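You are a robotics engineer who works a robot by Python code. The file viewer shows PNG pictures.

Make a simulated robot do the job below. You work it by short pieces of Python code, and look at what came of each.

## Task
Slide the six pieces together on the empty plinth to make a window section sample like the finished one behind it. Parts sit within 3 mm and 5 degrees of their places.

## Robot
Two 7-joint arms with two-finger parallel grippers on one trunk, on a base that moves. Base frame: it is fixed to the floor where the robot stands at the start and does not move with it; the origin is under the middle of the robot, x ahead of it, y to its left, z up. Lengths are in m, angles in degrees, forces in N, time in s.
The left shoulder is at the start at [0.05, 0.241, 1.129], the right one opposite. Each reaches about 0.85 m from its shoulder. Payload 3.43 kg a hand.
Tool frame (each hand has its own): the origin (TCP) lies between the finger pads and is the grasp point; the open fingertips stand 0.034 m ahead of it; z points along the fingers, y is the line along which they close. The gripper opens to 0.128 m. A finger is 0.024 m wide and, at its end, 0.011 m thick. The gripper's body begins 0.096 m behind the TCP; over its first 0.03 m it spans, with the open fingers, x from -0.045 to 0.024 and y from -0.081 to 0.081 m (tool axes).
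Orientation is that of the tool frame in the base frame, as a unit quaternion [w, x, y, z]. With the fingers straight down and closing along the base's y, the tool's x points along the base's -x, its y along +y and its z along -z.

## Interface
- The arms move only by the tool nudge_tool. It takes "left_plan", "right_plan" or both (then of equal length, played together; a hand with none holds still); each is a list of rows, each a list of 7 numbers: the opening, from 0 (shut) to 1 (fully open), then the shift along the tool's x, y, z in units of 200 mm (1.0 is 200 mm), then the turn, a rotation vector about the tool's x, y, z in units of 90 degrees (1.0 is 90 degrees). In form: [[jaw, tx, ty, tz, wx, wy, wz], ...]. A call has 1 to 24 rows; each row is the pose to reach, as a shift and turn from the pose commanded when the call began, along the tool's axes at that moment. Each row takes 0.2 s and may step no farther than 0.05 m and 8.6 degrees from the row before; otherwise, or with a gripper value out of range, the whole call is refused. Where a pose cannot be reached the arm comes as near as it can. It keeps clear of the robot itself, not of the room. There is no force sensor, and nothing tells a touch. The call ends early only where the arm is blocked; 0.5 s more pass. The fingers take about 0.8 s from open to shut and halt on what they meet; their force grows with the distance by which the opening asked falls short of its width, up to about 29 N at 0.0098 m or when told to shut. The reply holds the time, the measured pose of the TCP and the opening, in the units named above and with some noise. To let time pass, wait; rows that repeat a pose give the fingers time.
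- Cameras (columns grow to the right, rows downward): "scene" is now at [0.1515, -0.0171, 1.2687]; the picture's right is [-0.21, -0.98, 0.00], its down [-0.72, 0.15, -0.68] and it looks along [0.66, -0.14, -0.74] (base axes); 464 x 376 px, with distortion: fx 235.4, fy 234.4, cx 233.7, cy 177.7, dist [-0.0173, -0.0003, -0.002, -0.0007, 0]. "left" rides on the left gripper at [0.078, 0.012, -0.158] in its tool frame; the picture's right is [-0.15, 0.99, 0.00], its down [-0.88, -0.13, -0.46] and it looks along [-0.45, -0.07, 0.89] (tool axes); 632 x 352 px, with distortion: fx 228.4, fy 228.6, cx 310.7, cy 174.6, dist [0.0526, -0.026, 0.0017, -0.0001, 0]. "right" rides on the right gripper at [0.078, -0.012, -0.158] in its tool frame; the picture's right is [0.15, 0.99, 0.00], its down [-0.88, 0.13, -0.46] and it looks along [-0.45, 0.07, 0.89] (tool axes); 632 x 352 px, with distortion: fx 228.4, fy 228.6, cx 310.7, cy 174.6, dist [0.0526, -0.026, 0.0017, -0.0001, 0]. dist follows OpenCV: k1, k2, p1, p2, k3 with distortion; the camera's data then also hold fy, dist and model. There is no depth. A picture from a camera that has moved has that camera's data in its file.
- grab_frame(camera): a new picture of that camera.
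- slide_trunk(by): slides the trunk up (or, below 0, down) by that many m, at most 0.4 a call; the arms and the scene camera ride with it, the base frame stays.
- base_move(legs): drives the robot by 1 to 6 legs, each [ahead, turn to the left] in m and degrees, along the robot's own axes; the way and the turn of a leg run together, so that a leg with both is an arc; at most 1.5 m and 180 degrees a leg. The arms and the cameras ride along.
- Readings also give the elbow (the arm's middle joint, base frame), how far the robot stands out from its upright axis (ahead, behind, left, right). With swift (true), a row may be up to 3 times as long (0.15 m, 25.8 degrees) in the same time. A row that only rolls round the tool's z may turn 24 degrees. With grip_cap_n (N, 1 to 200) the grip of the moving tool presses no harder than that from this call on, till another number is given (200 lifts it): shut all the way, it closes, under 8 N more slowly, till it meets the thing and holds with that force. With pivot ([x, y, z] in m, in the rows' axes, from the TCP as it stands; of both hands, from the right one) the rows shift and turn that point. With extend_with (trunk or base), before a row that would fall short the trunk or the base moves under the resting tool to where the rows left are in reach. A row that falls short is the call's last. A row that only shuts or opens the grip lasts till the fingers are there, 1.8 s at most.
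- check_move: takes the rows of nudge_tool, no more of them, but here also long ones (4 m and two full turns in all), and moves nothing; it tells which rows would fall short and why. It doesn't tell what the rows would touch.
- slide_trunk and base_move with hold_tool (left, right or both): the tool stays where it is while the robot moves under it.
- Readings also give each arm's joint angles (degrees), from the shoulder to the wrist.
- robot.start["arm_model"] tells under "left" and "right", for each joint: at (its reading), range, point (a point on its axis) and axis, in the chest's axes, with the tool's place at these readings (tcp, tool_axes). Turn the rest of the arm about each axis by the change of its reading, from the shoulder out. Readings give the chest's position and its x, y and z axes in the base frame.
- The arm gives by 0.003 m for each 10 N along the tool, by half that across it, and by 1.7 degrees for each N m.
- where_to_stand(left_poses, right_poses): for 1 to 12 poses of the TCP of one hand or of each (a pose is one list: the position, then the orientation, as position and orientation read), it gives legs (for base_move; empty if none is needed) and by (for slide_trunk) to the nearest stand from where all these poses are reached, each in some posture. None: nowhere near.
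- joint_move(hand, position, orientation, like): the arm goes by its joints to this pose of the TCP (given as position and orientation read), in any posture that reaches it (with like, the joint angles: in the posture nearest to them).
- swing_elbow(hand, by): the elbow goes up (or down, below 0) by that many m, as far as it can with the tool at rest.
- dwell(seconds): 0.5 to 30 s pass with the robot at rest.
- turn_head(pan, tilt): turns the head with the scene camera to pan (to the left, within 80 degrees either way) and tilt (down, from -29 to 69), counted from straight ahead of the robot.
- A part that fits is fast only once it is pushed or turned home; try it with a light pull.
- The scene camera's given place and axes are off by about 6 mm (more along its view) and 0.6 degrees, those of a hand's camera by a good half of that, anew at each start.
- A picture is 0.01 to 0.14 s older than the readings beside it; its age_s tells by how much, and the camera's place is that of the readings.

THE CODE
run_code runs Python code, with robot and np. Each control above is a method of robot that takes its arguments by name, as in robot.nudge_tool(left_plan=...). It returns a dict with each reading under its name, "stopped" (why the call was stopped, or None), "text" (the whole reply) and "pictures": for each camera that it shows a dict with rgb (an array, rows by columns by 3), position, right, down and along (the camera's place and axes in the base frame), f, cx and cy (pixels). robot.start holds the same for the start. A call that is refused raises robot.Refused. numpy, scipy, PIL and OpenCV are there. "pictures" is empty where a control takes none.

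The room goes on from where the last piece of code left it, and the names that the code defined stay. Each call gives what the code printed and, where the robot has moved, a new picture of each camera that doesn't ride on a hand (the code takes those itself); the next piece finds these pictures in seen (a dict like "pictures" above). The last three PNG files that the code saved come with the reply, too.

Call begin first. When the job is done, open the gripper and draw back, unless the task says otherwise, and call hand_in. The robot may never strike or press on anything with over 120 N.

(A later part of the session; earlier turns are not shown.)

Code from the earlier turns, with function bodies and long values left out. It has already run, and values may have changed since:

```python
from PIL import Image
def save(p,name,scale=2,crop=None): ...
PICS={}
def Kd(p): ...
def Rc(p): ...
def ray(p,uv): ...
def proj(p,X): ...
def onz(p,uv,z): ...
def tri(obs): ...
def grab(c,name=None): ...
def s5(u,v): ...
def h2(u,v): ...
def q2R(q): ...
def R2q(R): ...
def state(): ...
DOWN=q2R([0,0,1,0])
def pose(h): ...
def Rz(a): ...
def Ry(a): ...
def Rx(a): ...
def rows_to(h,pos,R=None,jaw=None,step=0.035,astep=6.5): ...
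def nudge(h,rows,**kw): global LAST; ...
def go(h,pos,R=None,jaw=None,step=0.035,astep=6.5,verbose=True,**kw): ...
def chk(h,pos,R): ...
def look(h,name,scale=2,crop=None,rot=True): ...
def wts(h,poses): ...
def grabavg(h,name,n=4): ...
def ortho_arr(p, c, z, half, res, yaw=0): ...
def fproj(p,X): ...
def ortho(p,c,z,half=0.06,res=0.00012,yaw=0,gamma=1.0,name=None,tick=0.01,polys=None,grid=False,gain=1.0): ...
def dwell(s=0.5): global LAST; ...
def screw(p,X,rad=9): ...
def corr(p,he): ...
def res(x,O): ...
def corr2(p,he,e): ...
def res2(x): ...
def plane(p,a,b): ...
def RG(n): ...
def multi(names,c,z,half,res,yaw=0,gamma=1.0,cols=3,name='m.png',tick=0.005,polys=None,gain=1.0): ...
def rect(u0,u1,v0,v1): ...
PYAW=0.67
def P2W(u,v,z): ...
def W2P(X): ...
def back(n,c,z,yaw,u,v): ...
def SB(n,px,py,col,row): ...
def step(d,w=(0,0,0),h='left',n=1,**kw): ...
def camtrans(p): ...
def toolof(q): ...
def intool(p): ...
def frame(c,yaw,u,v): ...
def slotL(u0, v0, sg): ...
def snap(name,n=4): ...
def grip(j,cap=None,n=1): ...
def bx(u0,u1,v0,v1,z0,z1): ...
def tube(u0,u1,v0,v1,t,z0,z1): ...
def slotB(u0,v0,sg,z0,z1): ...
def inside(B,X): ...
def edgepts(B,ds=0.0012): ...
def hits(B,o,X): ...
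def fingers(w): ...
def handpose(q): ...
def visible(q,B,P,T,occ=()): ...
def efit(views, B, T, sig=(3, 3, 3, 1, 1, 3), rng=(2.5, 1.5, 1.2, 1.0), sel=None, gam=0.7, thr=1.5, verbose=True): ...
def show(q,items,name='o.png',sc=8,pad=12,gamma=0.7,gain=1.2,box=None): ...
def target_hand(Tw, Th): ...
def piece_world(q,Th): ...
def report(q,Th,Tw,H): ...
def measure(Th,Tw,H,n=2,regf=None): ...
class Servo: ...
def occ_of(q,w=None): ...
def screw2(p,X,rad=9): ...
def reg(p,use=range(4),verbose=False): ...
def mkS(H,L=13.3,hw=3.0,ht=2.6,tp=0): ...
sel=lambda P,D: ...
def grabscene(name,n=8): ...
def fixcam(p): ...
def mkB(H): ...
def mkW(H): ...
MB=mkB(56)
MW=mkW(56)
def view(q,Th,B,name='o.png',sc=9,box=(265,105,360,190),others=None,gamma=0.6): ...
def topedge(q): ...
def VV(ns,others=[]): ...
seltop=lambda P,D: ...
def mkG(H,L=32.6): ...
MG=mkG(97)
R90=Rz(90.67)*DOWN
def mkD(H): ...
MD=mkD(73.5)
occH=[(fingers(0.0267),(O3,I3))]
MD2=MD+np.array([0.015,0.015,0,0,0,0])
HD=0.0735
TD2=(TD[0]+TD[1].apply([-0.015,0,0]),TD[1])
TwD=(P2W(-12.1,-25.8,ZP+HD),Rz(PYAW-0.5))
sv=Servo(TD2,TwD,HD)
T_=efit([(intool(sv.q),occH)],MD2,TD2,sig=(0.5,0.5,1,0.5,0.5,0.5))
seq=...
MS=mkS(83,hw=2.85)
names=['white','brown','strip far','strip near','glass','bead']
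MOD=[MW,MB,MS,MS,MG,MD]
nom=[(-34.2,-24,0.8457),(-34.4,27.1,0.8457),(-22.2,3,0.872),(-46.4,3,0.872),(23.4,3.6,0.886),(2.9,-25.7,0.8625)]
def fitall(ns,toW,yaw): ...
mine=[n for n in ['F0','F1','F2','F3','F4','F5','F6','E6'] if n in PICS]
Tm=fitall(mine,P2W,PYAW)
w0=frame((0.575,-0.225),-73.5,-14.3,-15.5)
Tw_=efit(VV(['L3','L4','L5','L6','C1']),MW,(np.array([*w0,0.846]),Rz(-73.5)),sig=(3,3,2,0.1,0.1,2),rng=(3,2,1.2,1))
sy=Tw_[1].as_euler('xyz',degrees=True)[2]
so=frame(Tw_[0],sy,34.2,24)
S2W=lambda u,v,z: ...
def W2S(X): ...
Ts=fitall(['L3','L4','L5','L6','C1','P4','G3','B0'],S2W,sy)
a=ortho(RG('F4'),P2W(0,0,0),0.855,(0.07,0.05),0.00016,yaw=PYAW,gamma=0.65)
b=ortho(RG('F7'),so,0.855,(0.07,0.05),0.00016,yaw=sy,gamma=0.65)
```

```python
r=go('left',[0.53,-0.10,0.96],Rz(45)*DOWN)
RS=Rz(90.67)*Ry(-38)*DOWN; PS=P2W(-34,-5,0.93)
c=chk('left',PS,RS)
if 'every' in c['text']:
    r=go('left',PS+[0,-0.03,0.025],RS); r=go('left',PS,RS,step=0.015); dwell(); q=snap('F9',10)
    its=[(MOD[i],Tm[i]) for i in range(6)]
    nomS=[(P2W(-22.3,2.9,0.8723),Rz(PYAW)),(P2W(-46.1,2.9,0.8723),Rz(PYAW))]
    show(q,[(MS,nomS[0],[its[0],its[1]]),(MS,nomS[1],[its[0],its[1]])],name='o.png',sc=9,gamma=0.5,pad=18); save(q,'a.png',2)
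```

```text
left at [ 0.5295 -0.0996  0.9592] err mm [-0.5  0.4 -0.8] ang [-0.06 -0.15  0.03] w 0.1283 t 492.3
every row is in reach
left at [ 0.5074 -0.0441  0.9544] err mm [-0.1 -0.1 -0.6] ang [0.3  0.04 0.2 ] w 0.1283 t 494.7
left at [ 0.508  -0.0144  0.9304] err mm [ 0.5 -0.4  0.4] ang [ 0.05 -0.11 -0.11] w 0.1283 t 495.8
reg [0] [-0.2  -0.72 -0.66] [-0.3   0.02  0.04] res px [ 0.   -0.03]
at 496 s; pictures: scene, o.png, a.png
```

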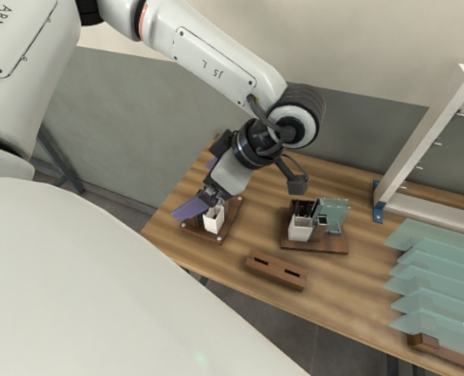

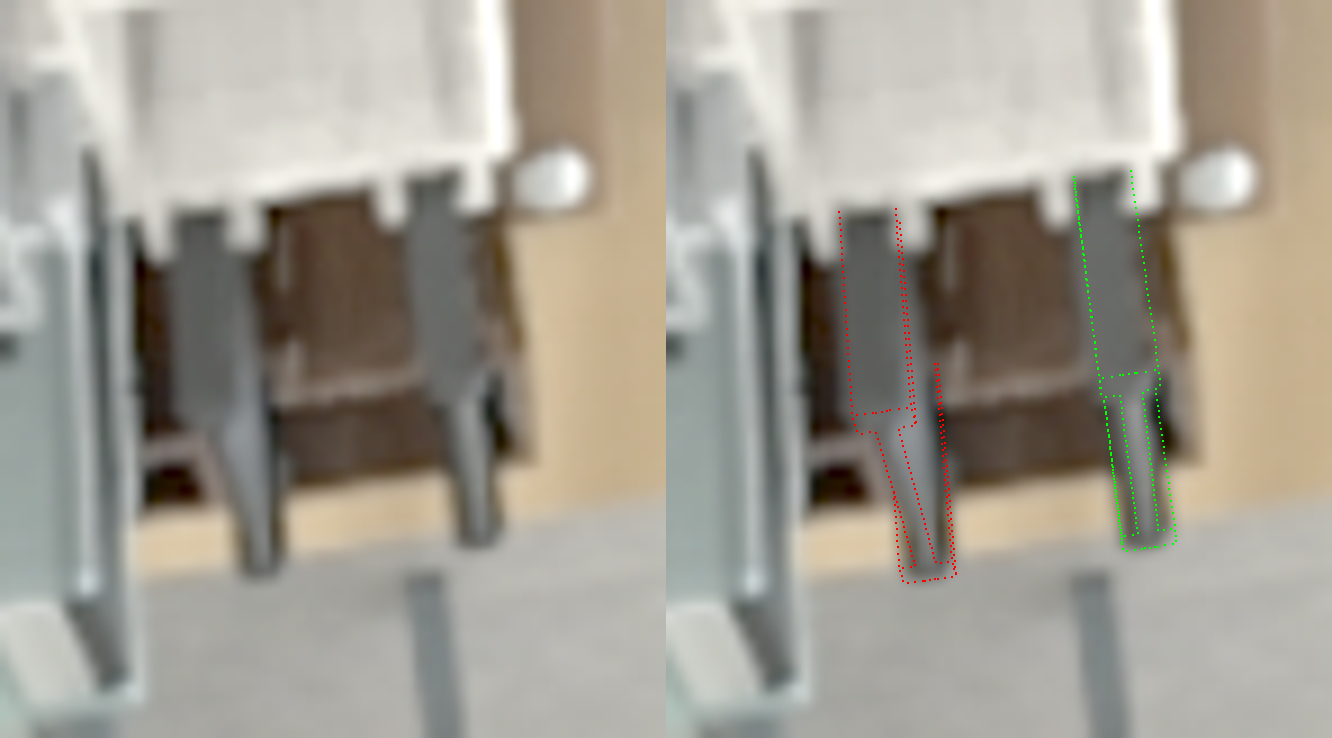

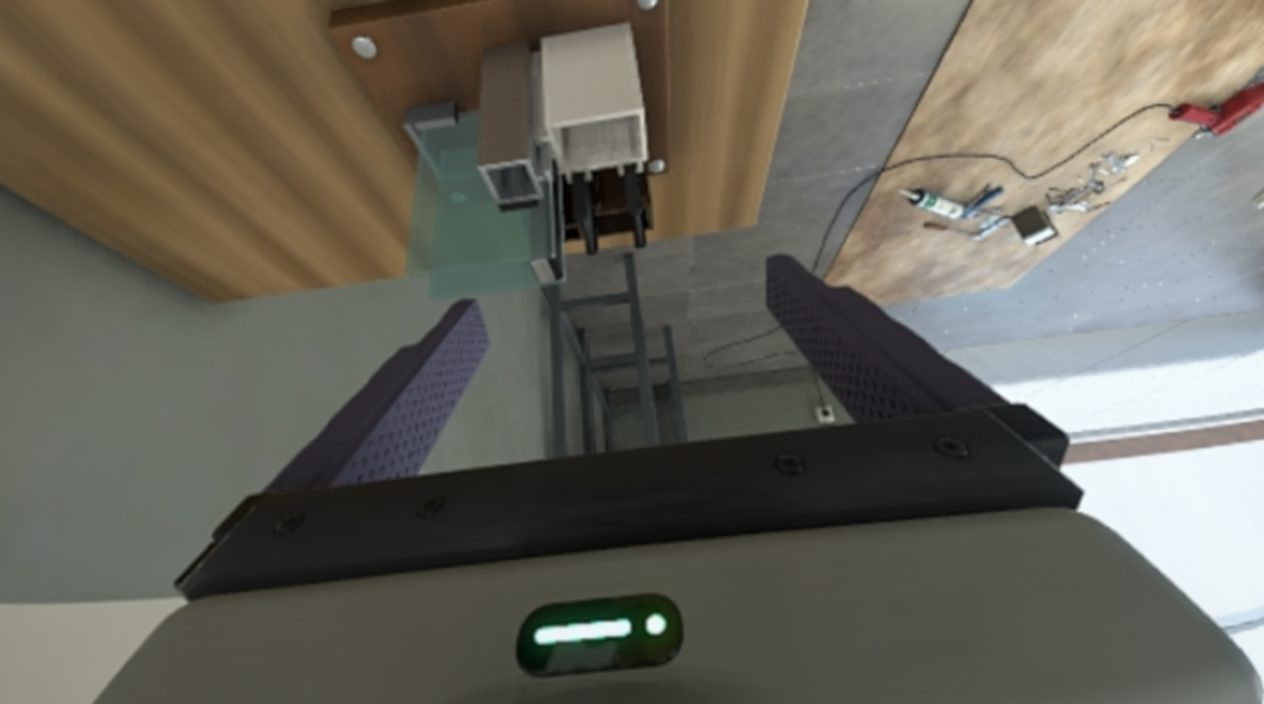

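```python
r=go('left',PS+[0,-0.03,0.08],RS,step=0.02)
r=go('left',[0.48,0.02,1.06],Rz(45)*DOWN)
r=go('left',[0.42,0.17,1.08],DOWN,jaw=1.0)
LAST=robot.turn_head(pan=25,tilt=47); dwell(2.0)
p=grabscene('SF'); save(p,'s.png',5,(120,120,330,300)); print(LAST['text'])
```

```text
left at [ 0.5088 -0.043   1.0089] err mm [ 1.3  1.  -1.1] ang [-0.31  0.4  -0.1 ] w 0.1283 t 497.7
left at [0.4795 0.02   1.062 ] err mm [-0.5  0.   2. ] ang [-0.23 -0.34 -0.33] w 0.1283 t 500.0
left at [0.4565 0.079  1.0687] err mm [ 36.5 -91.  -11.3] ang [ 0.23 -0.12 27.18] w 0.1283 t 501.1
time: 504.2
left_position: [0.4563, 0.0788, 1.0692]
left_orientation: [0.001, -0.236, 0.972, 0.002]
left_width: 0.1283
left_joint angles: [159.9, 85.1, -122.0, 129.1, -60.7, 115.3, -88.7]
left_elbow: [0.3207, 0.3126, 1.1679]
right_position: [0.2451, -0.6714, 1.0949]
right_orientation: [0.001, 0.131, 0.991, -0.001]
right_width: 0.1283
right_joint angles: [45.2, 103.5, -9.2, 121.1, -60.6, 114.9, -148.7]
right_elbow: [-0.0177, -0.7306, 1.1987]
trunk travel left (down, up): [-0.302, 0.099]
robot x, y, heading: [0.1077, -0.1991, -15.1]
stands out: [0.328, 0.28, 0.613, 0.611]
chest position: [0.109, -0.1993, 1.1319]
chest axes: [[0.9661, -0.2583, 0.0], [0.2583, 0.9661, 0.0], [0.0, 0.0, 1.0]]
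head pan, tilt: [25.0, 47.1]
at 504 s; pictures: scene, s.png
```

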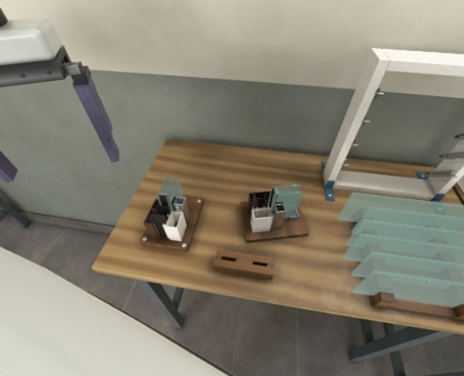

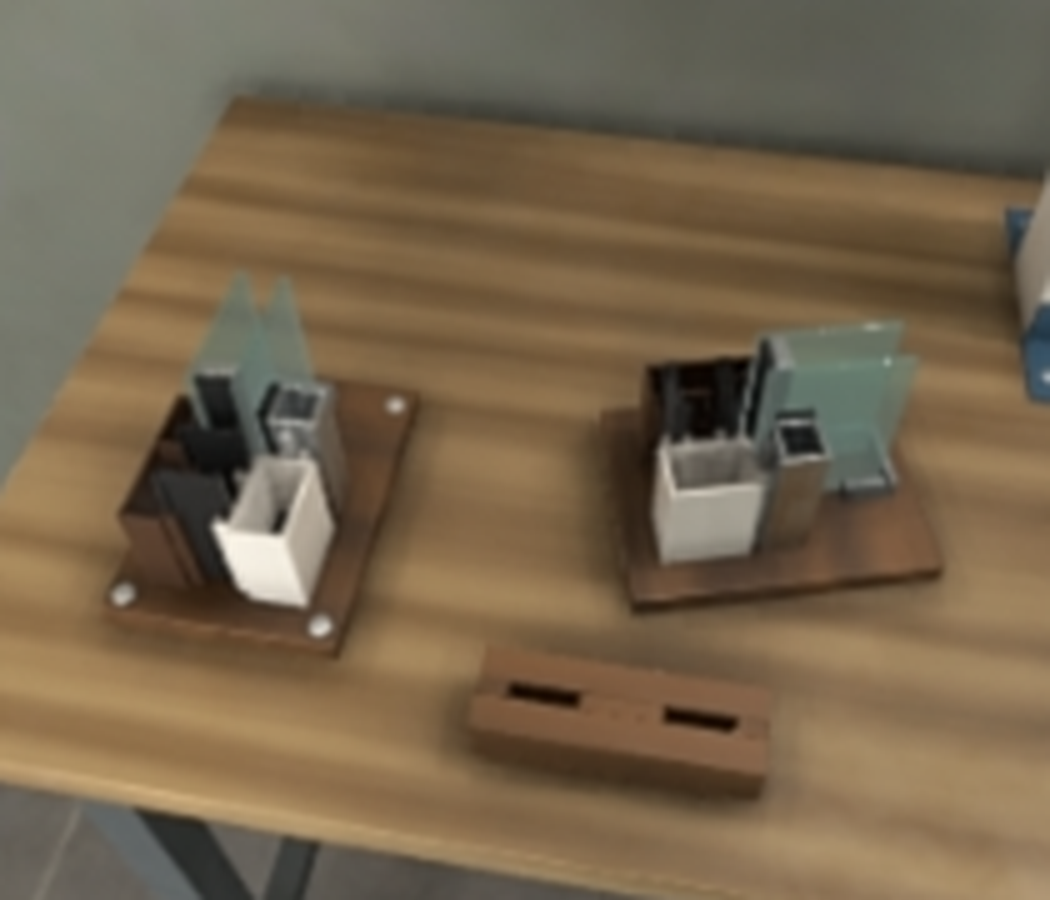

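Request:
hand_in()

```text
Handed in.
```

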